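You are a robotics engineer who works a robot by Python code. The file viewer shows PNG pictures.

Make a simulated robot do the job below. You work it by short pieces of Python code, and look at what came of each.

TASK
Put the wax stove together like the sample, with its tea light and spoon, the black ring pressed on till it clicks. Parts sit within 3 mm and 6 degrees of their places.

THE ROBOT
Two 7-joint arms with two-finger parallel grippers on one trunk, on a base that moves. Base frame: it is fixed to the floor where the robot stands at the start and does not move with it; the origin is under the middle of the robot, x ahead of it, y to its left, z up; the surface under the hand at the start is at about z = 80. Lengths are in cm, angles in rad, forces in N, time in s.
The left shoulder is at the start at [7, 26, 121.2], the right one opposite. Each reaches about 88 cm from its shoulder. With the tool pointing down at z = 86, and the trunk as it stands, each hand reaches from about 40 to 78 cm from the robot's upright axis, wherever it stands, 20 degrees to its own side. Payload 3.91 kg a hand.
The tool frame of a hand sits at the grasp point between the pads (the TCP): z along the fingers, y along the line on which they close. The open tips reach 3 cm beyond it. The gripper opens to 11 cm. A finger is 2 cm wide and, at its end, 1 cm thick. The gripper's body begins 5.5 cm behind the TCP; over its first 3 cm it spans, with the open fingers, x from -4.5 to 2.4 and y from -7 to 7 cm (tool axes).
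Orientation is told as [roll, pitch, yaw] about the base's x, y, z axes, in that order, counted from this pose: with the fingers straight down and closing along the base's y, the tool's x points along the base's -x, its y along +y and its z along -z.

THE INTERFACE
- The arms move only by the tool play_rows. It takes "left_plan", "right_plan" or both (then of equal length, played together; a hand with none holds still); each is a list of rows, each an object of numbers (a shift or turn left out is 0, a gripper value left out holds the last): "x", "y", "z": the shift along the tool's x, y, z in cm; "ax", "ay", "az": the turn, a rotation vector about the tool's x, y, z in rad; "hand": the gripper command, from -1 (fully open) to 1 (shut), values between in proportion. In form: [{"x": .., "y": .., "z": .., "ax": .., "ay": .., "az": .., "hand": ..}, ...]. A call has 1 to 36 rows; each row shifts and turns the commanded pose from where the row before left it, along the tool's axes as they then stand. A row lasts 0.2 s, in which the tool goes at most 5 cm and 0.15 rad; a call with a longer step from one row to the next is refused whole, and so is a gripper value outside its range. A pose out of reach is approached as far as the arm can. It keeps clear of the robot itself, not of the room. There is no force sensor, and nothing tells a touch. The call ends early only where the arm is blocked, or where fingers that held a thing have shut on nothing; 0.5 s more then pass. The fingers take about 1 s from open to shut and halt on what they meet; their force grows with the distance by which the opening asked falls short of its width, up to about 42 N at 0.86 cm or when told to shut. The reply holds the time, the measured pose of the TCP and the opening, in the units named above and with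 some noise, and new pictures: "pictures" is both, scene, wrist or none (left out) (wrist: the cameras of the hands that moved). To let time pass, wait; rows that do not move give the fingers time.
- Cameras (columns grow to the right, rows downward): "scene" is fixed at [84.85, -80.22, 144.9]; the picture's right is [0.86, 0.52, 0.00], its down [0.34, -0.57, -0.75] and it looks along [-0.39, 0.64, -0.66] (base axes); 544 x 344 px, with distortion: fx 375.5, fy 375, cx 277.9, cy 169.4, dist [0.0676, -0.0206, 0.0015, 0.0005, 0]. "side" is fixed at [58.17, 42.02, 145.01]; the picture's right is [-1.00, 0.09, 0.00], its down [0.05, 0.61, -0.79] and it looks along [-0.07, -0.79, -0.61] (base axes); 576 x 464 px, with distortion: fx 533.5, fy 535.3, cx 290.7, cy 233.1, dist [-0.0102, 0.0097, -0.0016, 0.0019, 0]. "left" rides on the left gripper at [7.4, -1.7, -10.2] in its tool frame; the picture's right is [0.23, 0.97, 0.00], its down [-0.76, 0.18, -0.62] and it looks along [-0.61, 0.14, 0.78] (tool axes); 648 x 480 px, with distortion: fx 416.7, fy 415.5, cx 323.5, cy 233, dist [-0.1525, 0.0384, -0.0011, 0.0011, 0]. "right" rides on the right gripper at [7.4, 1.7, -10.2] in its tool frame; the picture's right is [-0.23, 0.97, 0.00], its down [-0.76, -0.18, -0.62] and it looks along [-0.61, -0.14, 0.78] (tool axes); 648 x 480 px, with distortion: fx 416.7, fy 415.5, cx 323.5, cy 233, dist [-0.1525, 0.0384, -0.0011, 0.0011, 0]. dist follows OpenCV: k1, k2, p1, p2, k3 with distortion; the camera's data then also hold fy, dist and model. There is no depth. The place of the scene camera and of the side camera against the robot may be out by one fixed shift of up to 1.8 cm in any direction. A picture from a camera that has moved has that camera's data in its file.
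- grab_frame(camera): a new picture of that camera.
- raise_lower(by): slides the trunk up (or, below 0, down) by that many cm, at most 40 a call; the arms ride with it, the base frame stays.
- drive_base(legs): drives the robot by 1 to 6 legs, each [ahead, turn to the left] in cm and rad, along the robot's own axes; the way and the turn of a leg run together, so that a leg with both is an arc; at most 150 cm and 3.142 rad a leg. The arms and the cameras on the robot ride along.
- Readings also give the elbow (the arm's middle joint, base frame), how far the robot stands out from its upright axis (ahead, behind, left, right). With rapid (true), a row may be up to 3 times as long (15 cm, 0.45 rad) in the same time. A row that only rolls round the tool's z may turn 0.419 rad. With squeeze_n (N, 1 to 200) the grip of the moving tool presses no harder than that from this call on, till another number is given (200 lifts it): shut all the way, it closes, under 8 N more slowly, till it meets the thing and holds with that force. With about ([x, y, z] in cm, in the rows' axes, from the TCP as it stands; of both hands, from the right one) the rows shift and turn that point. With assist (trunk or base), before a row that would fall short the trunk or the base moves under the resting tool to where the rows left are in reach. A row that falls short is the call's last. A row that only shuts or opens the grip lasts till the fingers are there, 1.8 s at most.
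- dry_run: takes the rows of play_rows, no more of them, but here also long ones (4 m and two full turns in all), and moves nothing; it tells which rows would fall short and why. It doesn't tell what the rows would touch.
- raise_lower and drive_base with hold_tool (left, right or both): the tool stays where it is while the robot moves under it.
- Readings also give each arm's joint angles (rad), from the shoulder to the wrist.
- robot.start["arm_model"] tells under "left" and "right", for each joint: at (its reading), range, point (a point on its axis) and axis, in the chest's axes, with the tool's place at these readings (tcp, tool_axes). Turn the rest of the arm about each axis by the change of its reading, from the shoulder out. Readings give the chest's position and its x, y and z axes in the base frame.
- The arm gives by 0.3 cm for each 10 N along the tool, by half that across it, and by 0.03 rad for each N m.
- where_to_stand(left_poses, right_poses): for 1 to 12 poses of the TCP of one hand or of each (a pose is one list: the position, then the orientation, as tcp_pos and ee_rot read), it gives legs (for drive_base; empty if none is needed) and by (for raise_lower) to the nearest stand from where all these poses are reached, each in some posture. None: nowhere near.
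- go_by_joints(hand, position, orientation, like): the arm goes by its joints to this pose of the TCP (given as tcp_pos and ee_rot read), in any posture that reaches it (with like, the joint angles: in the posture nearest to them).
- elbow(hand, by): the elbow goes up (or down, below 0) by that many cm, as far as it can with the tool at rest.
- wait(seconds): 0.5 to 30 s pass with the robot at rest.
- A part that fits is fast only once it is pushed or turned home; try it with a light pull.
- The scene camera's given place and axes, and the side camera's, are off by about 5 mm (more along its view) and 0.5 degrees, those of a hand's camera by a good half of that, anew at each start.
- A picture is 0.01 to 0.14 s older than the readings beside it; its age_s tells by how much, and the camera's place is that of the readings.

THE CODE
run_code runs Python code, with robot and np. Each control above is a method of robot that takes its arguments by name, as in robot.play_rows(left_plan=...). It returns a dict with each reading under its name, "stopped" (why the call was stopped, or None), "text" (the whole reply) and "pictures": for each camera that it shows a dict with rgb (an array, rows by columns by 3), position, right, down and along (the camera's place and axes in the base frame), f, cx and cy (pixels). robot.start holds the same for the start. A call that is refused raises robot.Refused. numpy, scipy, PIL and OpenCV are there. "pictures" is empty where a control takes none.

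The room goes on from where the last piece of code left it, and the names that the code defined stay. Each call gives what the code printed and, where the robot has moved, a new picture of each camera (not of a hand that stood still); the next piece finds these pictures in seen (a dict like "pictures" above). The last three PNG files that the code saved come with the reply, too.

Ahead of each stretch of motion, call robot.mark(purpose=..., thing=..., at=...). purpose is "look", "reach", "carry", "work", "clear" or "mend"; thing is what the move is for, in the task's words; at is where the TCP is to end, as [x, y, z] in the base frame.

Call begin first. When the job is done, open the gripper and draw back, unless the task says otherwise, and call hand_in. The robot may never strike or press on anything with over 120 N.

Request:
begin()

```text
The code runs in /workdir/runs/start0.
clock: 0.0
left_tcp_pos: [31.46, -3.7, 108.16]
left_ee_rot: [0.001, -0.001, 0.0]
left_grip_width: 11.03
left_joint angles: [2.21, -0.115, -1.672, 2.114, -1.07, 0.443, -2.402]
left_elbow: [37.25, 18.6, 142.94]
right_tcp_pos: [39.7, -49.33, 109.07]
right_ee_rot: [0.0, 0.0, 0.0]
right_grip_width: 10.98
right_joint angles: [-0.337, 2.168, 0.304, 2.035, -1.218, 0.452, 2.311]
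right_elbow: [17.68, -56.89, 140.84]
trunk travel left (down, up): [-72.2, 21.8]
robot x, y, heading: [-0.11, 0.3, 0.001]
stands out: [45.4, 28.4, 32.3, 65.2]
chest position: [-0.05, -0.08, 121.16]
chest axes: [[1.0, 0.0, -0.0001], [0.0, 1.0, 0.0003], [0.0001, -0.0003, 1.0]]
at 0 s; pictures: scene, right, left, side
```

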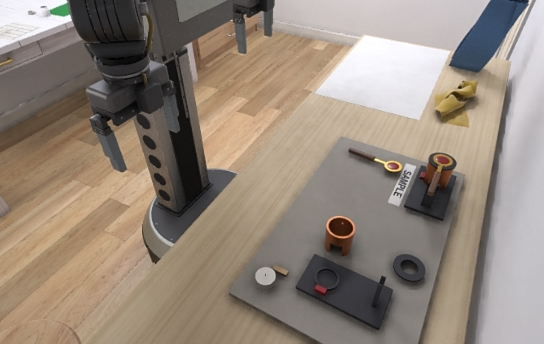

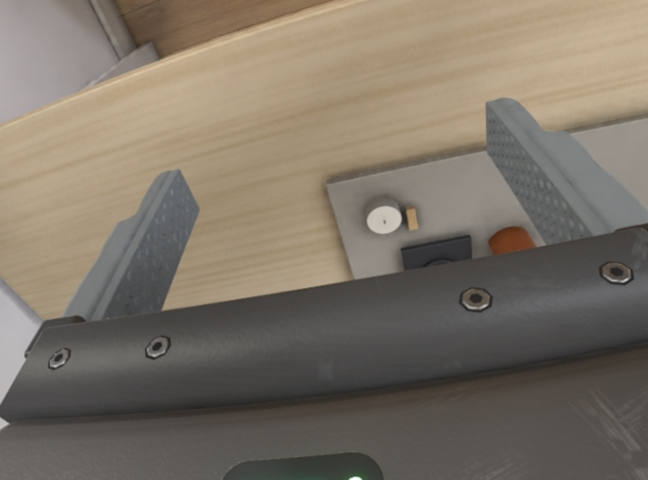

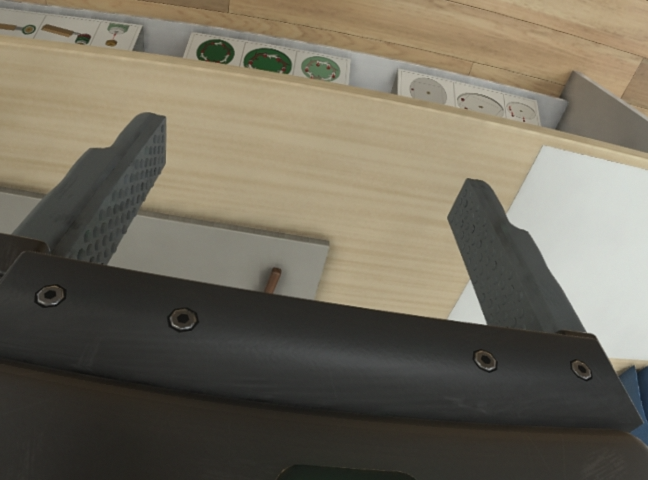

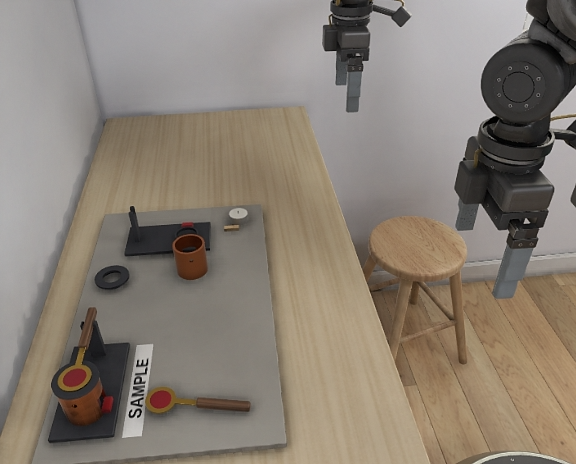

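```python
from PIL import Image
import cv2
print(robot.start.keys())
P=robot.start['pictures']
for k,v in P.items():
    print(k,{a:b for a,b in v.items() if a!='rgb'})
def crop(img,box,s,name):
    im=Image.fromarray(np.asarray(img).astype(np.uint8)).crop(box)
    im=im.resize((int(im.width*s),int(im.height*s)),Image.BICUBIC); im.save(name); return name
crop(P['scene']['rgb'],(220,120,480,344),5,'a.png')
crop(P['side']['rgb'],(30,290,270,464),5,'b.png')
crop(P['side']['rgb'],(80,190,270,300),6,'c.png')
print(robot.start['arm_model'])
```

```text
dict_keys(['stopped', 'text', 'clock', 'left_tcp_pos', 'left_ee_rot', 'left_grip_width', 'left_joint angles', 'left_elbow', 'right_tcp_pos', 'right_ee_rot', 'right_grip_width', 'right_joint angles', 'right_elbow', 'trunk travel left (down, up)', 'robot x, y, heading', 'stands out', 'chest position', 'chest axes', 'pictures', 'arm_model'])
scene {'position': array([ 84.85, -80.22, 144.9 ]), 'right': array([0.8553, 0.5181, 0.    ]), 'down': array([ 0.3424, -0.5654, -0.7504]), 'along': array([-0.3888,  0.6419, -0.661 ]), 'f': 375.5, 'cx': 277.9, 'cy': 169.4, 'fy': 375.0, 'dist': array([ 0.0676, -0.0206,  0.0015,  0.0005,  0.    ]), 'model': 'radial', 'age_s': 0.085}
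right {'position': array([ 32.39, -47.56, 119.36]), 'right': array([2.279e-01, 9.737e-01, 9.000e-04]), 'down': array([ 0.761 , -0.1787,  0.6236]), 'along': array([ 0.6074, -0.1414, -0.7817]), 'f': 416.7, 'cx': 323.5, 'cy': 233.0, 'fy': 415.5, 'dist': array([-0.1525,  0.0384, -0.0011,  0.0011,  0.    ]), 'model': 'radial', 'age_s': 0.095}
left {'position': array([ 24.1 ,  -5.62, 118.52]), 'right': array([-2.262e-01,  9.741e-01, -4.000e-04]), 'down': array([0.7611, 0.177 , 0.624 ]), 'along': array([ 0.6079,  0.1409, -0.7814]), 'f': 416.7, 'cx': 323.5, 'cy': 233.0, 'fy': 415.5, 'dist': array([-0.1525,  0.0384, -0.0011,  0.0011,  0.    ]), 'model': 'radial', 'age_s': 0.092}
side {'position': array([ 58.17,  42.02, 145.01]), 'right': array([-0.9962,  0.0876,  0.    ]), 'down': array([ 0.0533,  0.606 , -0.7937]), 'along': array([-0.0695, -0.7906, -0.6083]), 'f': 533.5, 'cx': 290.7, 'cy': 233.1, 'fy': 535.3, 'dist': array([-0.0102,  0.0097, -0.0016,  0.0019,  0.    ]), 'model': 'radial', 'age_s': 0.072}
{'left': {'at': [2.20906, -0.11432, -1.67255, 2.11412, -1.06989, 0.44384, -2.40122], 'range': [[-1.15192, 2.96706], [-0.40143, 2.56563], [-2.56563, 2.56563], [0.03491, 2.51327], [-1.46608, 1.46608], [-2.00713, 2.00713], [-3.00197, 3.00197]], 'point': [[6.98, 18.81, 0.0], [6.98, 26.05, 0.0], [16.04, 24.75, 6.72], [37.08, 18.67, 21.94], [28.97, -1.49, 13.21], [31.43, -3.73, 6.21], [31.43, -3.73, 0.71]], 'axis': [[0.0, -1.0, 0.0003], [-0.5959, 0.0002, 0.8031], [-0.7978, 0.114, -0.592], [0.6021, 0.1007, -0.792], [-0.6671, 0.6085, -0.4298], [0.6739, 0.7388, 0.0], [-0.0003, 0.0003, 1.0]], 'slides': [False, False, False, False, False, False, False], 'tcp': [31.43, -3.74, -12.79], 'tool_axes': [[-1.0, -0.0008, -0.0003], [-0.0008, 1.0, -0.0003], [0.0003, -0.0003, -1.0]]}, 'right': {'at':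 [-0.33737, 2.16735, 0.30439, 2.03453, -1.21841, 0.45274, 2.31012], 'range': [[-1.15192, 2.96706], [-0.40143, 2.56563], [-2.56563, 2.56563], [0.03491, 2.51327], [-1.46608, 1.46608], [-2.00713, 2.00713], [-3.00197, 3.00197]], 'point': [[6.98, -18.75, 0.01], [6.98, -25.98, 0.01], [9.09, -35.37, 6.03], [17.06, -56.76, 19.83], [37.4, -46.74, 13.99], [39.69, -49.25, 7.01], [39.69, -49.25, 1.51]], 'axis': [[0.0, -1.0, 0.0003], [-0.9437, 0.0001, 0.3309], [0.1858, -0.8272, 0.5303], [-0.0217, 0.5361, 0.8439], [0.6056, -0.6645, 0.4378], [0.7391, 0.6736, 0.0], [0.0002, -0.0002, -1.0]], 'slides': [False, False, False, False, False, False, False], 'tcp': [39.69, -49.26, -11.99], 'tool_axes': [[-1.0, 0.0002, -0.0002], [0.0002, 1.0, -0.0002], [0.0002, -0.0002, -1.0]]}}
at 0 s; pictures: a.png, b.png, c.png
```

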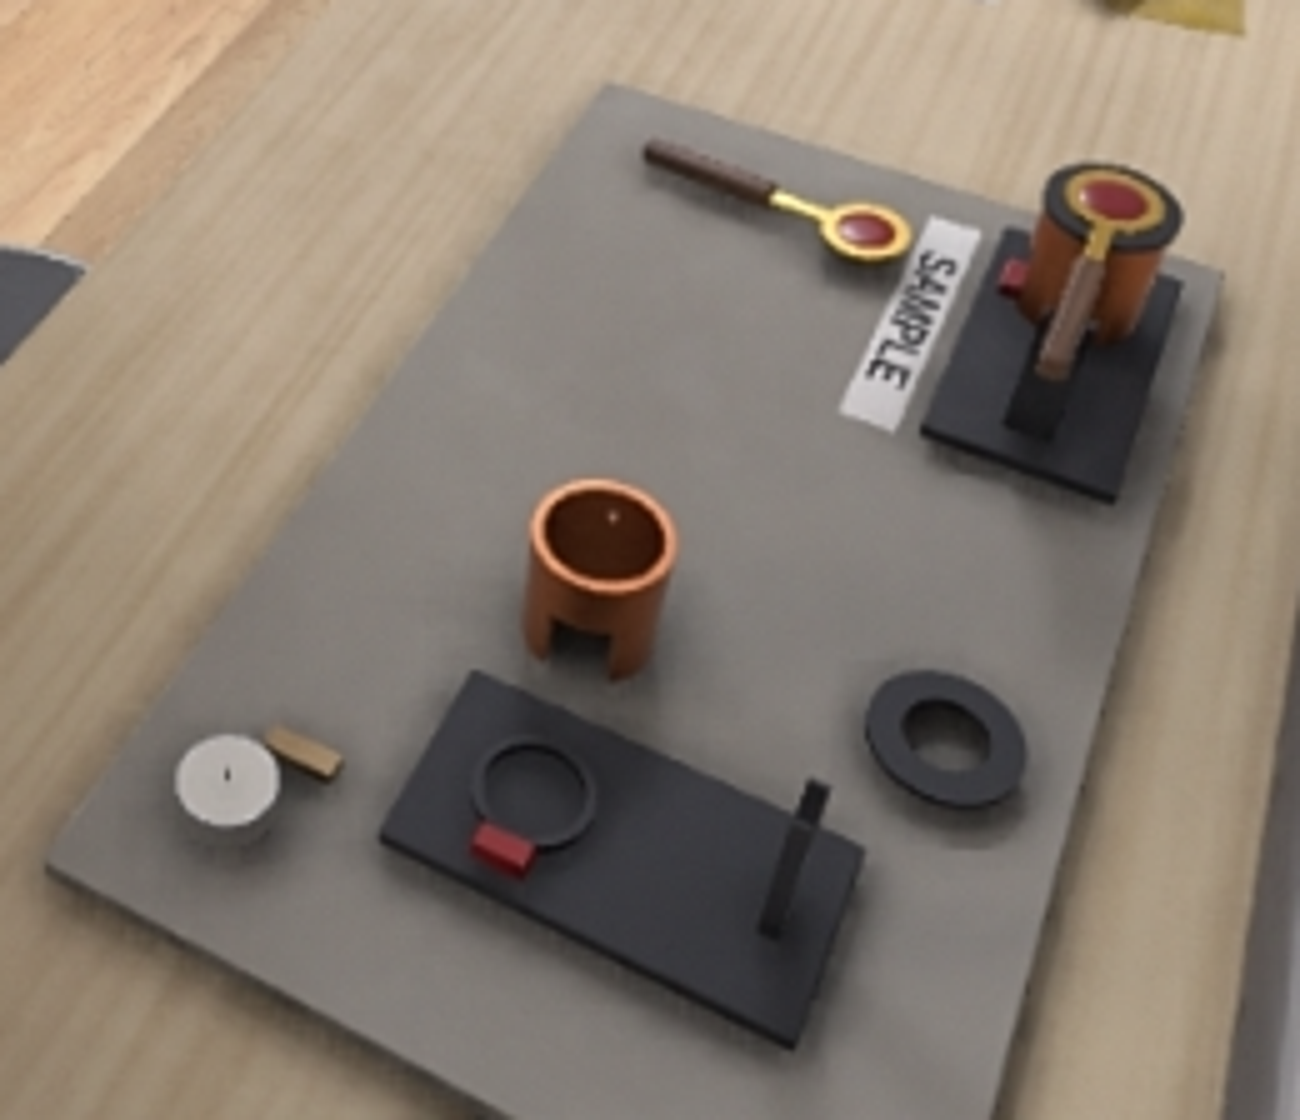

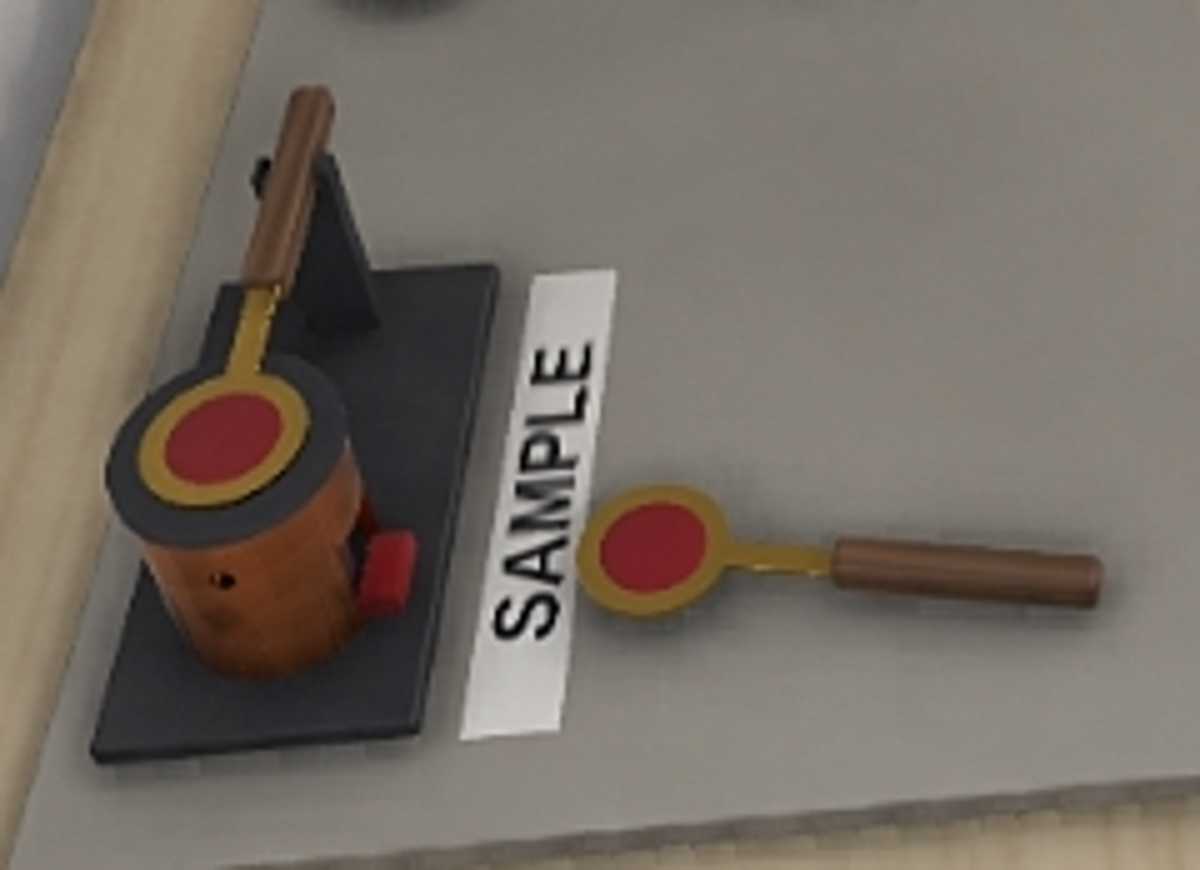

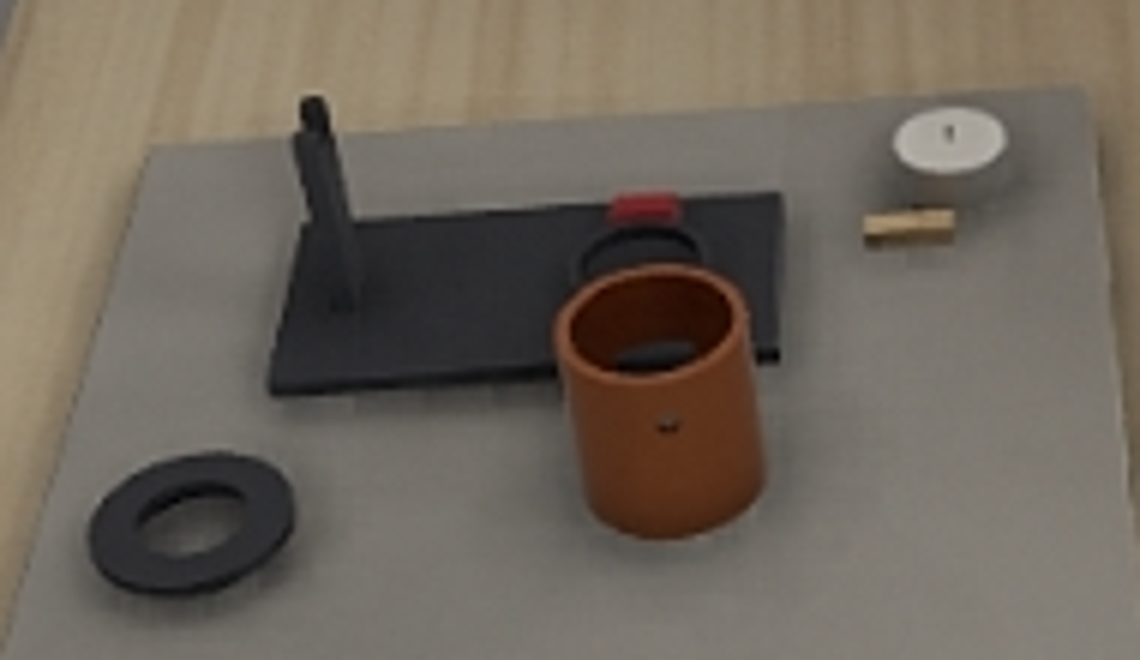

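```python
r=robot.grab_frame(camera='side')
print(r.keys(), r['text'])
def avg(cam,n=8):
    acc=[]
    for i in range(n):
        r=robot.grab_frame(camera=cam)
        p=r['pictures'][cam]; acc.append(p['rgb'].astype(float))
    q=dict(p); q['rgb']=np.mean(acc,0); q['std']=np.std(acc,0).mean()
    return q
A0={c:avg(c,10) for c in ['scene','side','right','left']}
print({c:A0[c]['std'] for c in A0})
def crop(img,box,s,name,gamma=1.0,gain=1.0):
    x0,y0,x1,y1=box
    a=np.asarray(img,dtype=np.float32)[y0:y1,x0:x1]
    a=cv2.resize(a,None,fx=s,fy=s,interpolation=cv2.INTER_CUBIC)
    a=np.clip(a*gain/255,0,1)**gamma*255
    Image.fromarray(a.astype(np.uint8)).save(name); return a.astype(np.uint8)
crop(A0['scene']['rgb'],(390,140,480,230),12,'a.png',0.6)
crop(A0['side']['rgb'],(35,295,155,450),8,'b.png',0.6)
crop(A0['right']['rgb'],(340,170,560,290),6,'c.png',0.7)
```

```text
dict_keys(['stopped', 'text', 'taken', 'pictures']) taken
{'scene': np.float64(0.7155064220320285), 'side': np.float64(0.7089510168190966), 'right': np.float64(5.036411425096195), 'left': np.float64(5.191835032234721)}
at 0 s; pictures: a.png, b.png, c.png
```

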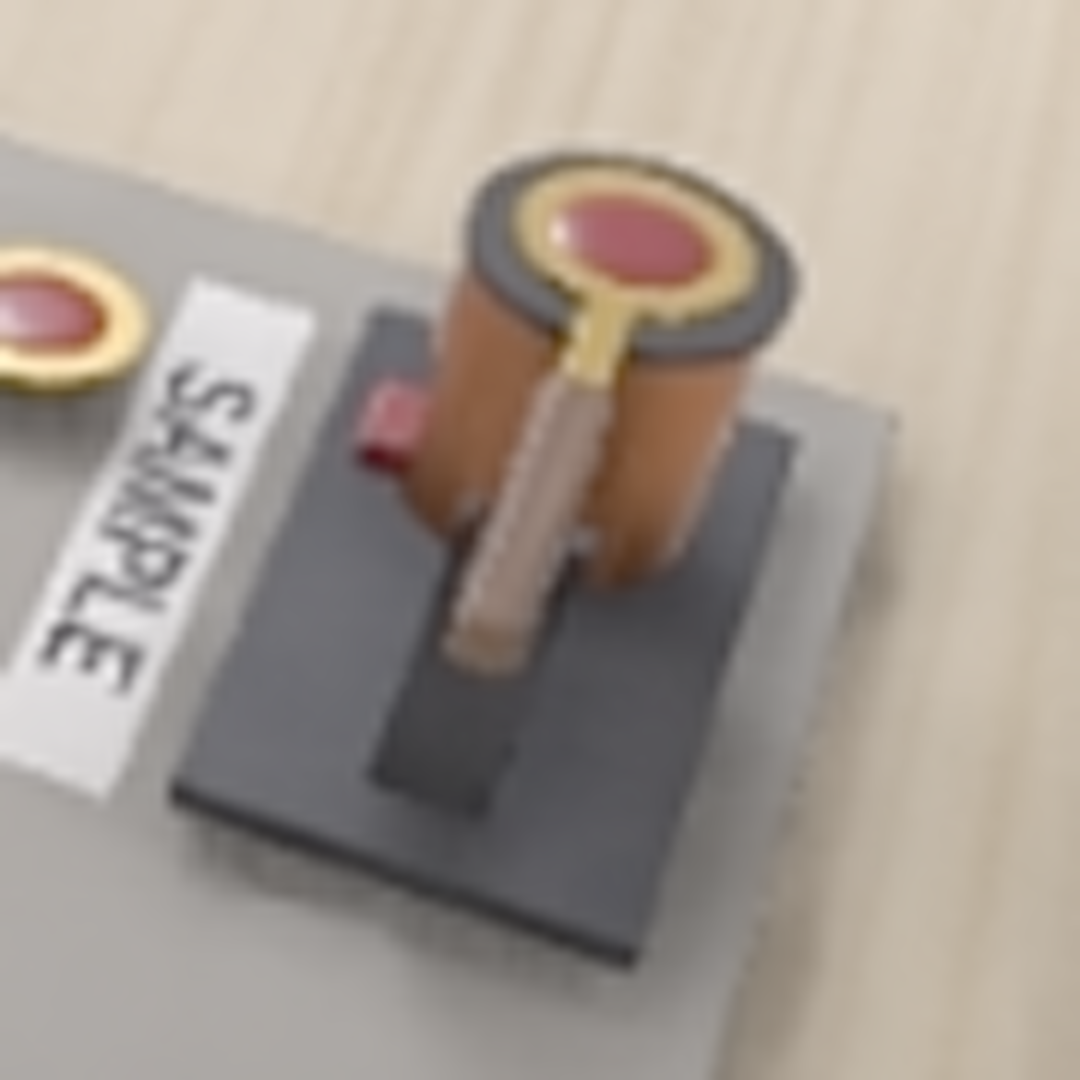

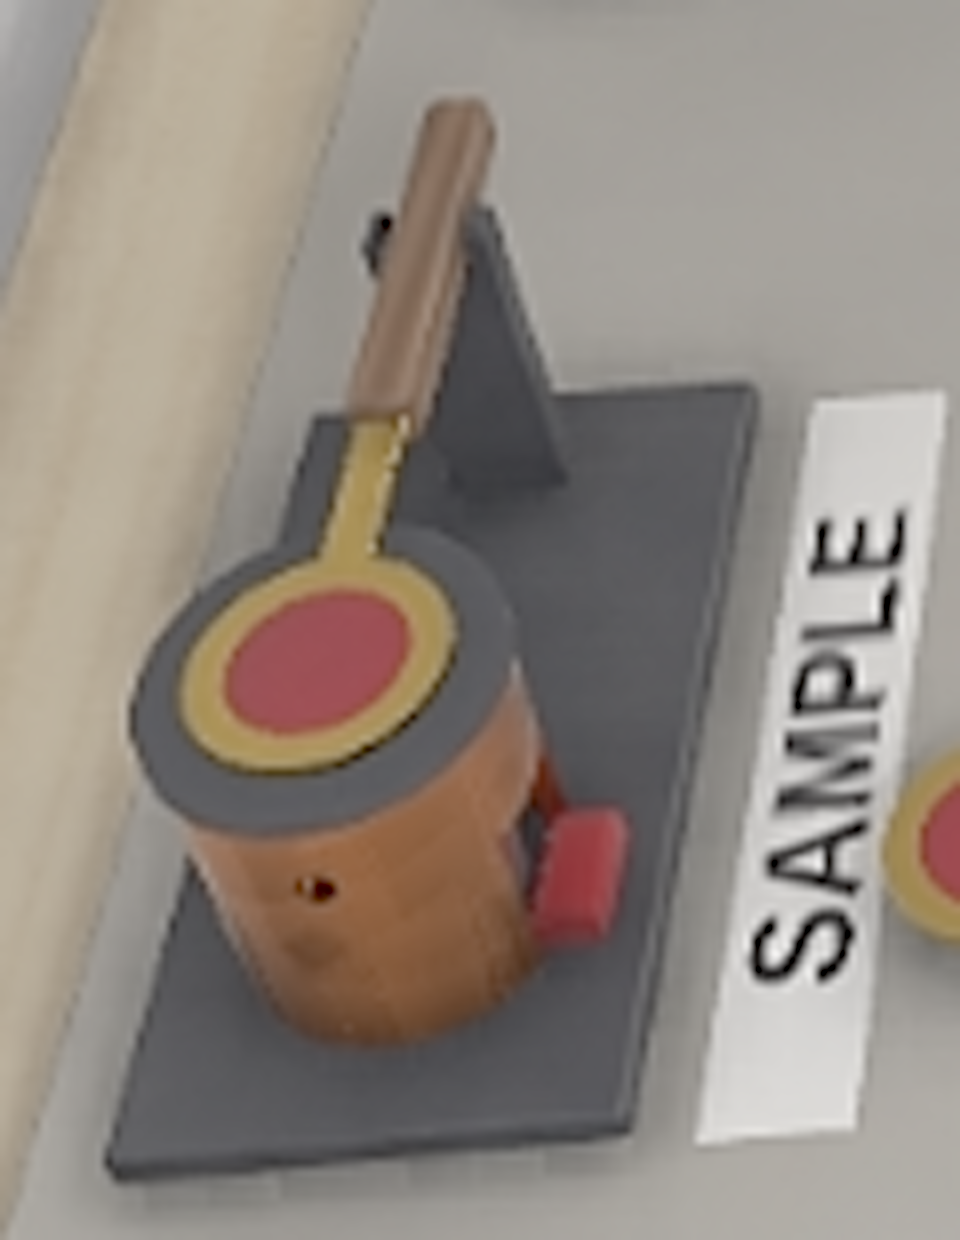

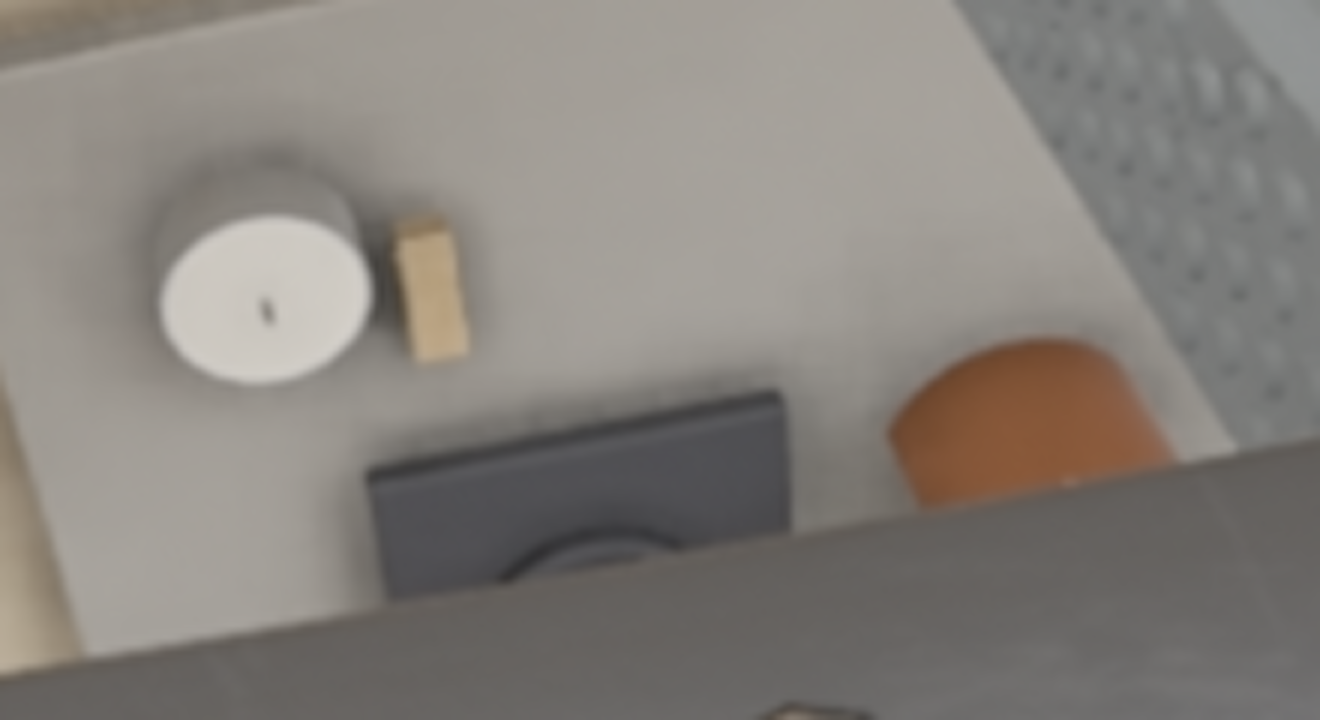

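```python
def camK(p):
    K=np.array([[p['f'],0,p['cx']],[0,p.get('fy',p['f']),p['cy']],[0,0,1.]])
    R=np.array([p['right'],p['down'],p['along']],float)
    U,_,Vt=np.linalg.svd(R); R=U@Vt
    return K,np.array(p['dist'],float),R,np.array(p['position'],float)
def proj(p,X):
    K,d,R,c=camK(p); X=np.atleast_2d(np.asarray(X,float))
    Y=(X-c)@R.T
    uv,_=cv2.projectPoints(Y.reshape(-1,1,3),np.zeros(3),np.zeros(3),K,d)
    return uv.reshape(-1,2)
def ray(p,uv):
    K,d,R,c=camK(p); uv=np.atleast_2d(np.asarray(uv,float))
    n=cv2.undistortPointsIter(uv.reshape(-1,1,2),K,d,None,None,(cv2.TERM_CRITERIA_COUNT|cv2.TERM_CRITERIA_EPS,50,1e-10)).reshape(-1,2)
    v=np.c_[n,np.ones(len(n))]@R
    return c,v/np.linalg.norm(v,axis=1,keepdims=True)
def onz(p,uv,z):
    c,v=ray(p,uv); return c+v*((z-c[2])/v[:,2])[:,None]
def tri(obs):
    A=np.zeros((3,3));b=np.zeros(3)
    for p,uv in obs:
        c,v=ray(p,uv);v=v[0];M=np.eye(3)-np.outer(v,v);A+=M;b+=M@c
    X=np.linalg.solve(A,b)
    return X,[np.round(proj(p,X)[0]-uv,1) for p,uv in obs]
def un(box,s,U):
    return np.array([box[0]+(U[0]+.5)/s-.5, box[1]+(U[1]+.5)/s-.5])
crop(A0['scene']['rgb'],(285,205,435,335),8,'a.png',0.55)
crop(A0['side']['rgb'],(85,195,225,300),9,'b.png',0.5)
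crop(A0['scene']['rgb'],(220,250,310,310),12,'c.png',0.8)
```

```text
at 0 s; pictures: a.png, b.png, c.png
```

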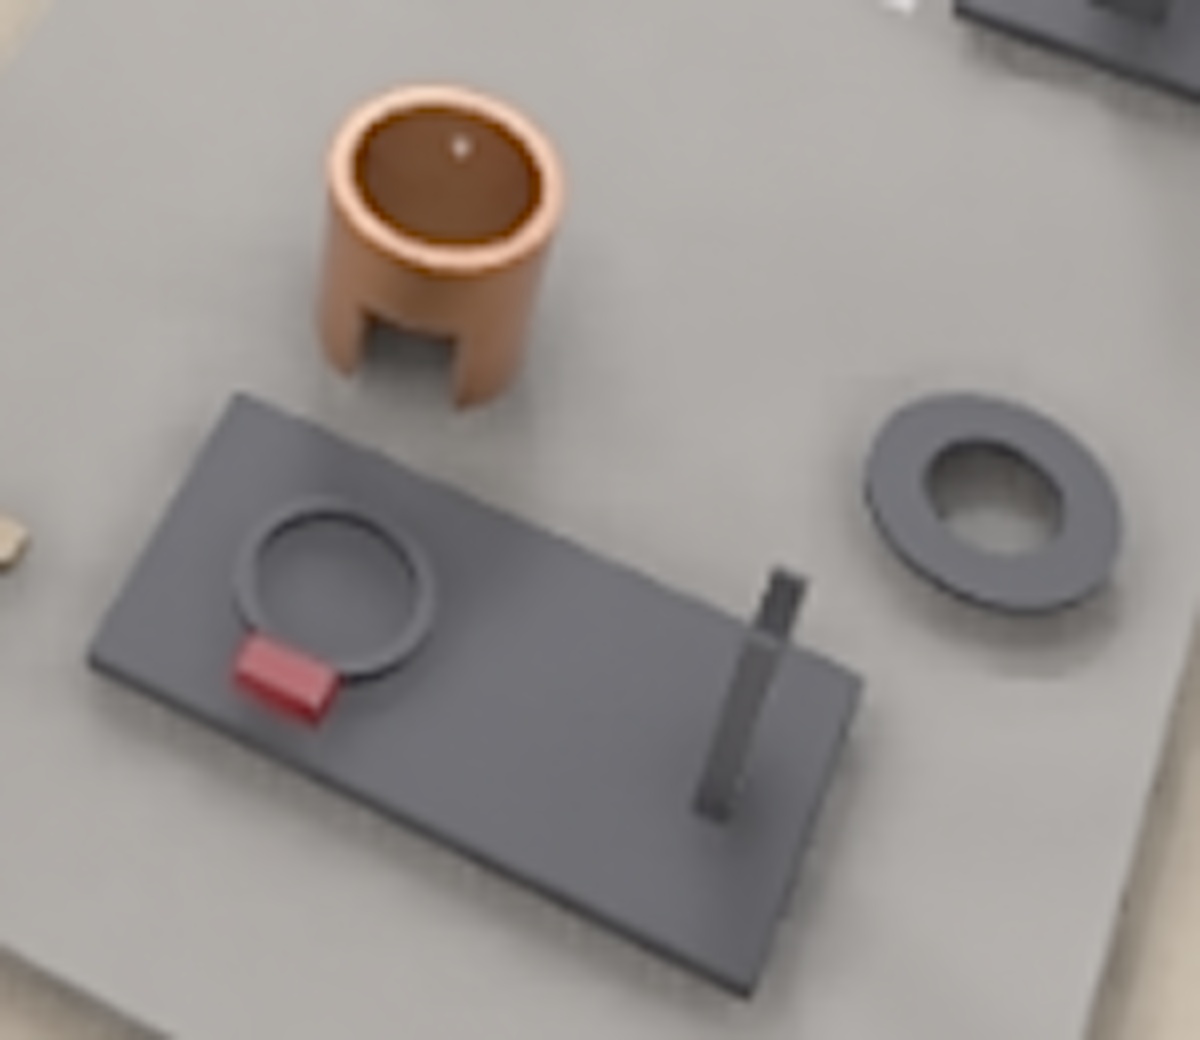

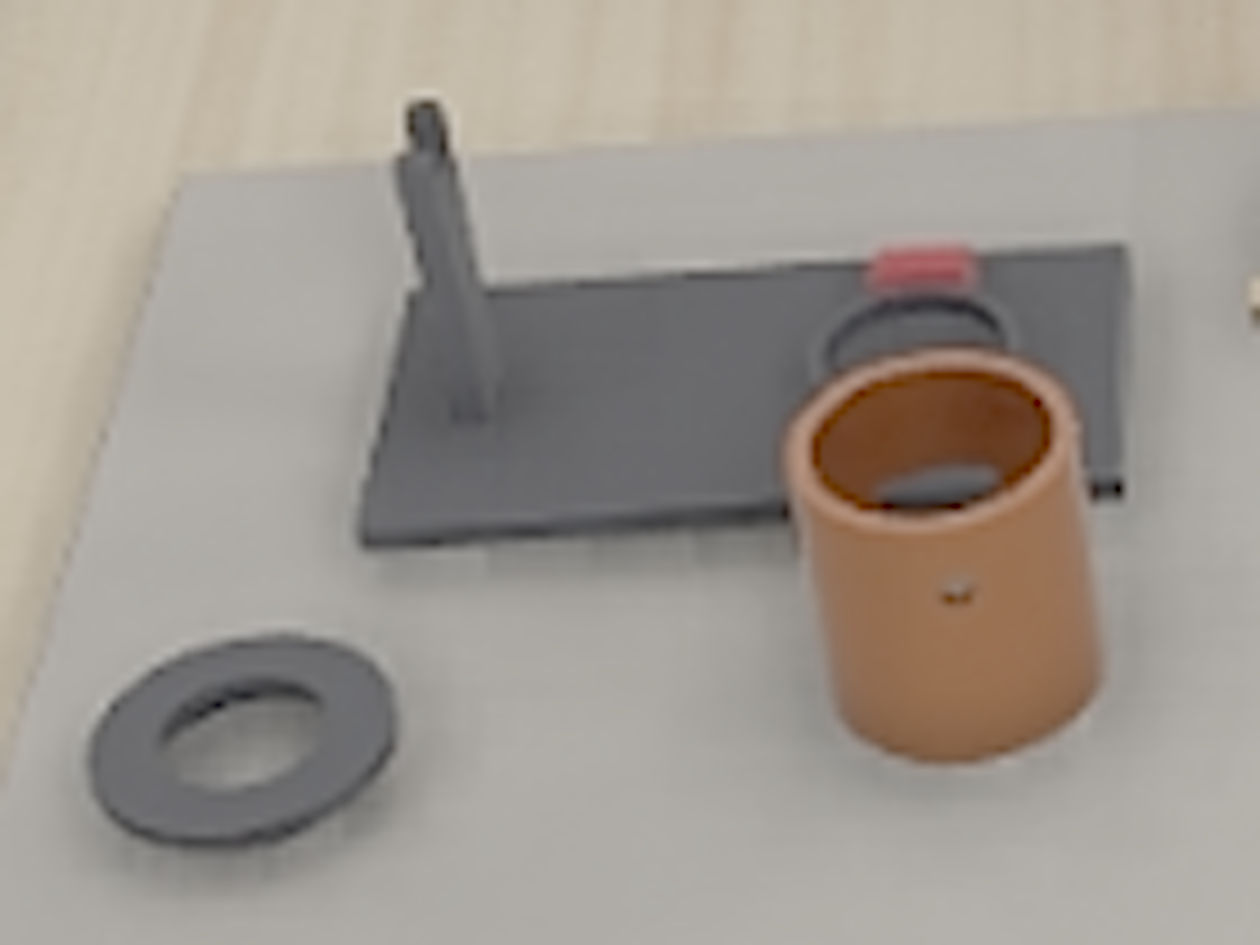

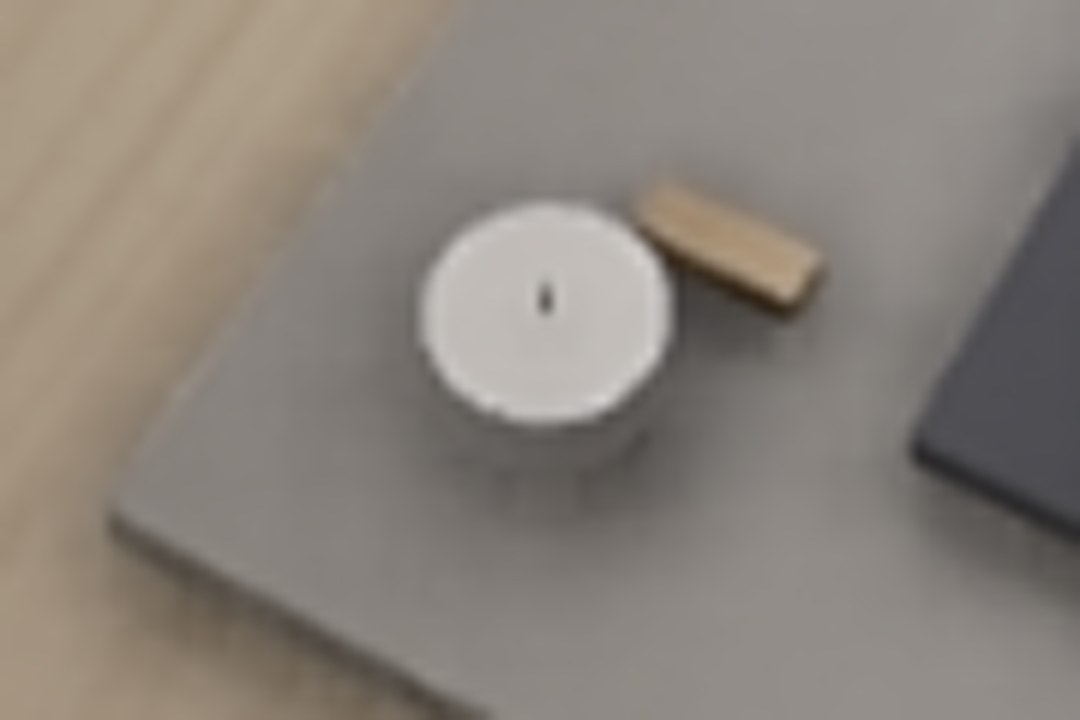

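```python
sc,sd,rt,lf=A0['scene'],A0['side'],A0['right'],A0['left']
S=lambda U:un((285,205),8,U); D=lambda U:un((85,195),9,U); Rr=lambda U:un((340,170),6,U)
S2=lambda U:un((220,250),12,U); S3=lambda U:un((390,140),12,U); D3=lambda U:un((35,295),8,U)
S0=lambda U:un((220,120),5,U); D0=lambda U:un((30,290),5,U); D1=lambda U:un((80,190),6,U)
pts={
'pl-+':[(sc,S((238,393))),(sd,D((1123,480))),(rt,Rr((783,403)))],
'pl--':[(sc,S((88,655))),(sd,D((1128,245))),(rt,Rr((370,483)))],
'pl+-':[(sc,S((750,985))),(sd,D((413,290)))],
'pl++':[(sc,S((863,682))),(sd,D((360,533)))],
'tea':[(sc,S2((546,312))),(sd,D1((950,140))),(rt,Rr((266,298)))],
'body':[(sc,S((446,177))),(sd,D((932,438)))],
'ring':[(sc,S((994,500))),(sd,D((243,737)))],
'lug':[(sc,S((287,668))),(sd,D((922,258)))],
'block':[(sc,S2((730,243))),(sd,D1((908,219))),(rt,Rr((433,296)))],
'mat--':[(sc,S2((108,512))),(sd,D1((1085,88))),(rt,np.array([326.5,183.]))],
'spoonbowl':[(sc,S0((866,231))),(sd,D0((653,548)))],
'spoonend':[(sc,S0((647,150))),(sd,D0((1100,580))),(lf,np.array([276.5,270.]))],
'Sbowl':[(sc,S3((637,240))),(sd,D3((318,662)))],
'Send':[(sc,S3((483,645))),(sd,D3((460,118)))],
'Spl--':[(sc,S3((170,785))),(sd,D3((756,383)))],
'Spl+-':[(sc,S3((637,952))),(sd,D3((313,418)))],
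'Spl++':[(sc,S3((797,432))),(sd,D3((107,1160)))],
'Spl-+':[(sc,S3((375,305))),(sd,D3((630,1118)))],
}
for k,o in pts.items():
    X,e=tri(o[:2]); s=f'{k:10s} {X.round(2)} {e}'
    if len(o)>2:
        X,e=tri(o); s+=f'  | {X.round(2)} {e}'
    print(s)
crop(A0['side']['rgb'],(135,370,265,430),9,'a.png',0.7)
crop(A0['scene']['rgb'],(335,135,415,185),14,'b.png',0.7)
crop(A0['side']['rgb'],(205,195,275,245),14,'c.png',0.8)
```

```text
pl-+       [ 66.96 -37.07  81.59] [array([-1.6, -0.6]), array([-1.8,  0.5])]  | [ 66.87 -37.24  81.35] [array([-2.5,  0.5]), array([-1.1,  0.9]), array([2. , 1.9])]
pl--       [ 67.2  -45.45  81.53] [array([-2.1, -0.9]), array([-2. ,  0.6])]  | [ 67.09 -45.64  81.29] [array([-3.1,  0.4]), array([-1.4,  1. ]), array([2.1, 1.9])]
pl+-       [ 82.95 -45.02  81.71] [array([-3. , -0.9]), array([-2.6,  0.2])]
pl++       [ 82.8  -36.76  81.6 ] [array([-2.5, -0.6]), array([-2.5,  0.2])]
tea        [ 61.42 -46.87  82.34] [array([-1.6, -0.7]), array([-1.6,  0.6])]  | [ 61.3  -47.06  82.12] [array([-2.7,  0.4]), array([-0.9,  0.9]), array([2.3, 2. ])]
body       [ 69.95 -32.19  86.83] [array([-1.4, -0.4]), array([-1.6,  0.4])]
ring       [ 83.99 -30.43  81.76] [array([-2.1, -0.4]), array([-2.3,  0.2])]
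lug        [ 71.55 -43.95  82.58] [array([-2.2, -0.8]), array([-2.1,  0.5])]
block      [ 62.93 -43.76  81.43] [array([-1.7, -0.8]), array([-1.8,  0.6])]  | [ 62.79 -43.92  81.16] [array([-2.8,  0.3]), array([-0.9,  1.2]), array([2.1, 2.5])]
mat--      [ 56.71 -52.37  80.4 ] [array([-1.7, -0.9]), array([-1.6,  0.7])]  | [ 56.5  -52.55  80.12] [array([-3.1,  0.2]), array([-0.6,  1.2]), array([2.4, 2.8])]
spoonbowl  [72.22 -3.48 82.55] [array([-0.2, -0. ]), array([-0.3,  0.1])]
spoonend   [59.95 -2.   81.74] [array([0.1, 0. ]), array([ 0.3, -0.1])]  | [59.97 -2.6  81.61] [array([-0.8,  1.6]), array([ 0.1, -3.3]), array([5.1, 1.9])]
Sbowl      [82.32 -3.2  88.78] [array([-0.8, -0. ]), array([-1.3,  0.1])]
Send       [ 82.66 -15.58  88.57] [array([-1. , -0.1]), array([-1.4,  0.1])]
Spl--      [ 78.4  -14.71  81.86] [array([-1. , -0.1]), array([-1.4,  0.2])]
Spl+-      [ 86.75 -14.52  81.92] [array([-1.3, -0.1]), array([-1.8,  0.1])]
Spl++      [86.25  1.23 82.21] [array([-0.6, -0. ]), array([-1.2,  0.1])]
Spl-+      [77.95  1.07 82.05] [array([-0.5, -0. ]), array([-0.9,  0.1])]
at 0 s; pictures: a.png, b.png, c.png
```

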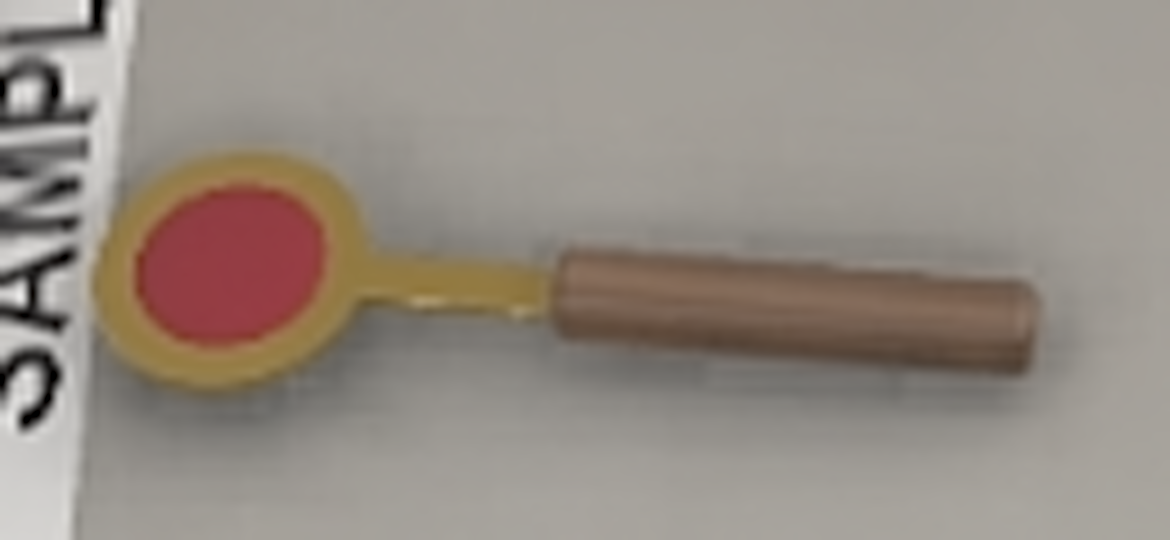

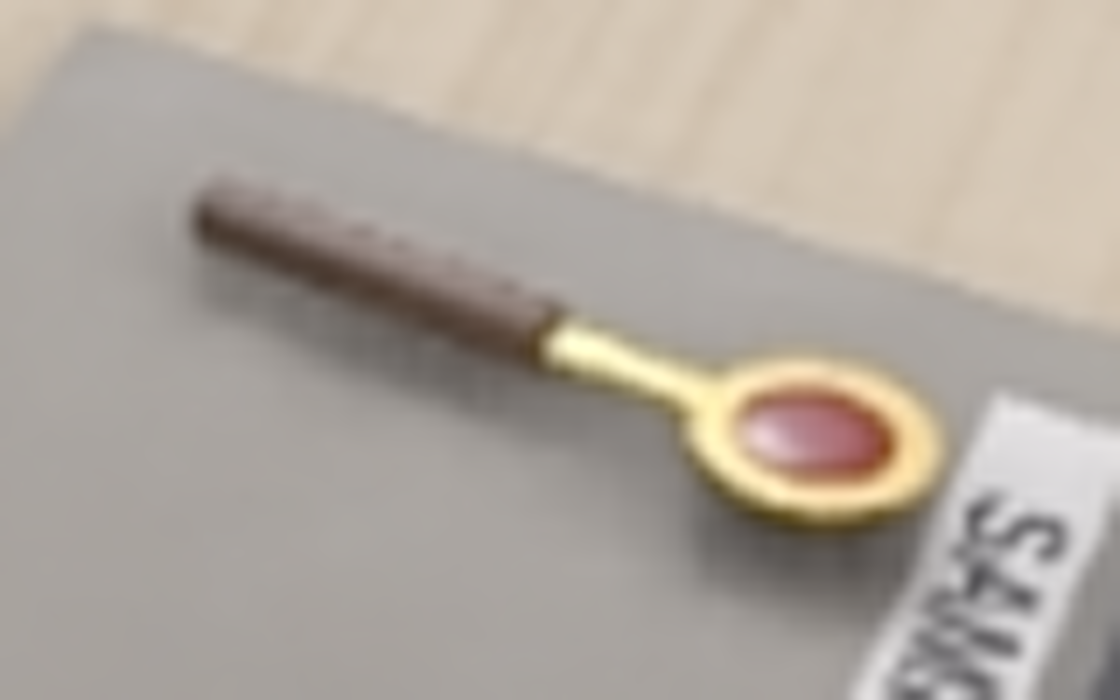

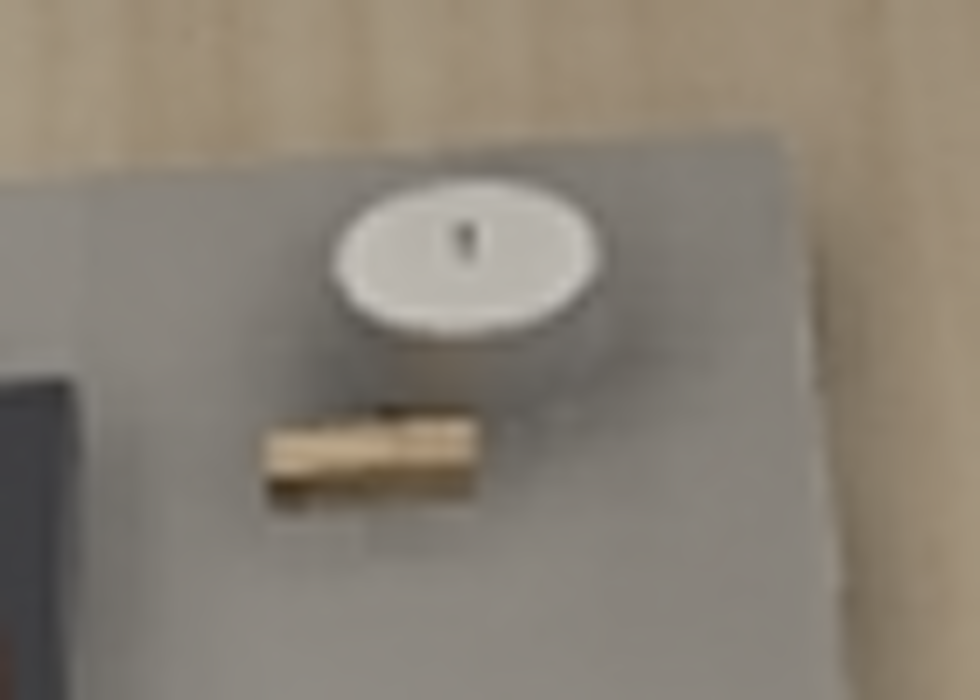

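```python
print('table edge',onz(sd,[(415,463),(303,108),(105,120)],80).round(1))
print('table edge sc',onz(sc,[(75,343),(235,175),(345,50)],80).round(1))
print('table edge rt',onz(rt,[(0,125),(335,0)],80).round(1))
print('table edge lf',onz(lf,[(0,38),(640,152)],80).round(1))
for z in (0,20,40,60,70): print(z,onz(lf,[(150,18),(360,53),(570,100),(572,70)],z).round(1).tolist(), onz(rt,[(152,42),(130,52)],z).round(1).tolist())
h=np.pi/2
poses=[[61.3,-47,84,0,0,h],[71.4,-41.3,85,0,0,h],[70,-32.2,87,0,0,h],[71.4,-41.3,95,0,0,h],[84,-30.4,84,0,0,h],[84,-30.4,95,0,0,h],[64,-2.5,84,0,0,0],[78.5,-41,91,0,0,np.pi]]
print(robot.where_to_stand(right_poses=poses))
poses2=[p[:5]+[-p[5]] for p in poses]
print(robot.where_to_stand(right_poses=poses2))
crop(A0['scene']['rgb'],(100,100,300,300),5,'a.png',0.7)
crop(A0['side']['rgb'],(330,260,576,464),4,'b.png',0.7)
```

```text
table edge [[  39.1    7.2   80. ]
 [  42.1 -100.9   80. ]
 [  97.6  -98.1   80. ]]
table edge sc [[ 40.3 -72.7  80. ]
 [ 38.4 -24.8  80. ]
 [ 31.9  59.5  80. ]]
table edge rt [[ 40.2 -85.7  80. ]
 [ 38.1 -47.9  80. ]]
table edge lf [[ 38.  -33.8  80. ]
 [ 34.9  32.9  80. ]]
0 [[54.3, -46.9, 0.0], [51.9, 11.1, 0.0], [48.4, 77.4, 0.0], [40.0, 72.9, 0.0]] [[47.4, -100.3, 0.0], [48.1, -107.8, -0.0]]
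20 [[49.2, -39.9, 20.0], [47.2, 8.3, 20.0], [44.3, 63.4, 20.0], [37.3, 59.7, 20.0]] [[44.9, -91.5, 20.0], [45.5, -97.7, 20.0]]
40 [[44.1, -33.0, 40.0], [42.5, 5.5, 40.0], [40.2, 49.4, 40.0], [34.6, 46.4, 40.0]] [[42.4, -82.7, 40.0], [42.9, -87.6, 40.0]]
60 [[39.0, -26.0, 60.0], [37.8, 2.6, 60.0], [36.1, 35.4, 60.0], [31.9, 33.2, 60.0]] [[39.9, -73.8, 60.0], [40.2, -77.5, 60.0]]
70 [[36.5, -22.5, 70.0], [35.5, 1.2, 70.0], [34.1, 28.4, 70.0], [30.6, 26.5, 70.0]] [[38.6, -69.4, 70.0], [38.9, -72.5, 70.0]]
{'stopped': None, 'text': 'legs: [[0.0, -0.464], [16.77, 0.0], [0.0, 0.726]]\nby: -10.0', 'legs': [[0.0, -0.464], [16.77, 0.0], [0.0, 0.726]], 'by': -10.0, 'pictures': {}}
{'stopped': None, 'text': 'legs: [[0.0, -0.464], [16.77, 0.0], [0.0, 0.726]]\nby: -10.0', 'legs': [[0.0, -0.464], [16.77, 0.0], [0.0, 0.726]], 'by': -10.0, 'pictures': {}}
at 0 s; pictures: scene, side, a.png, b.png
```

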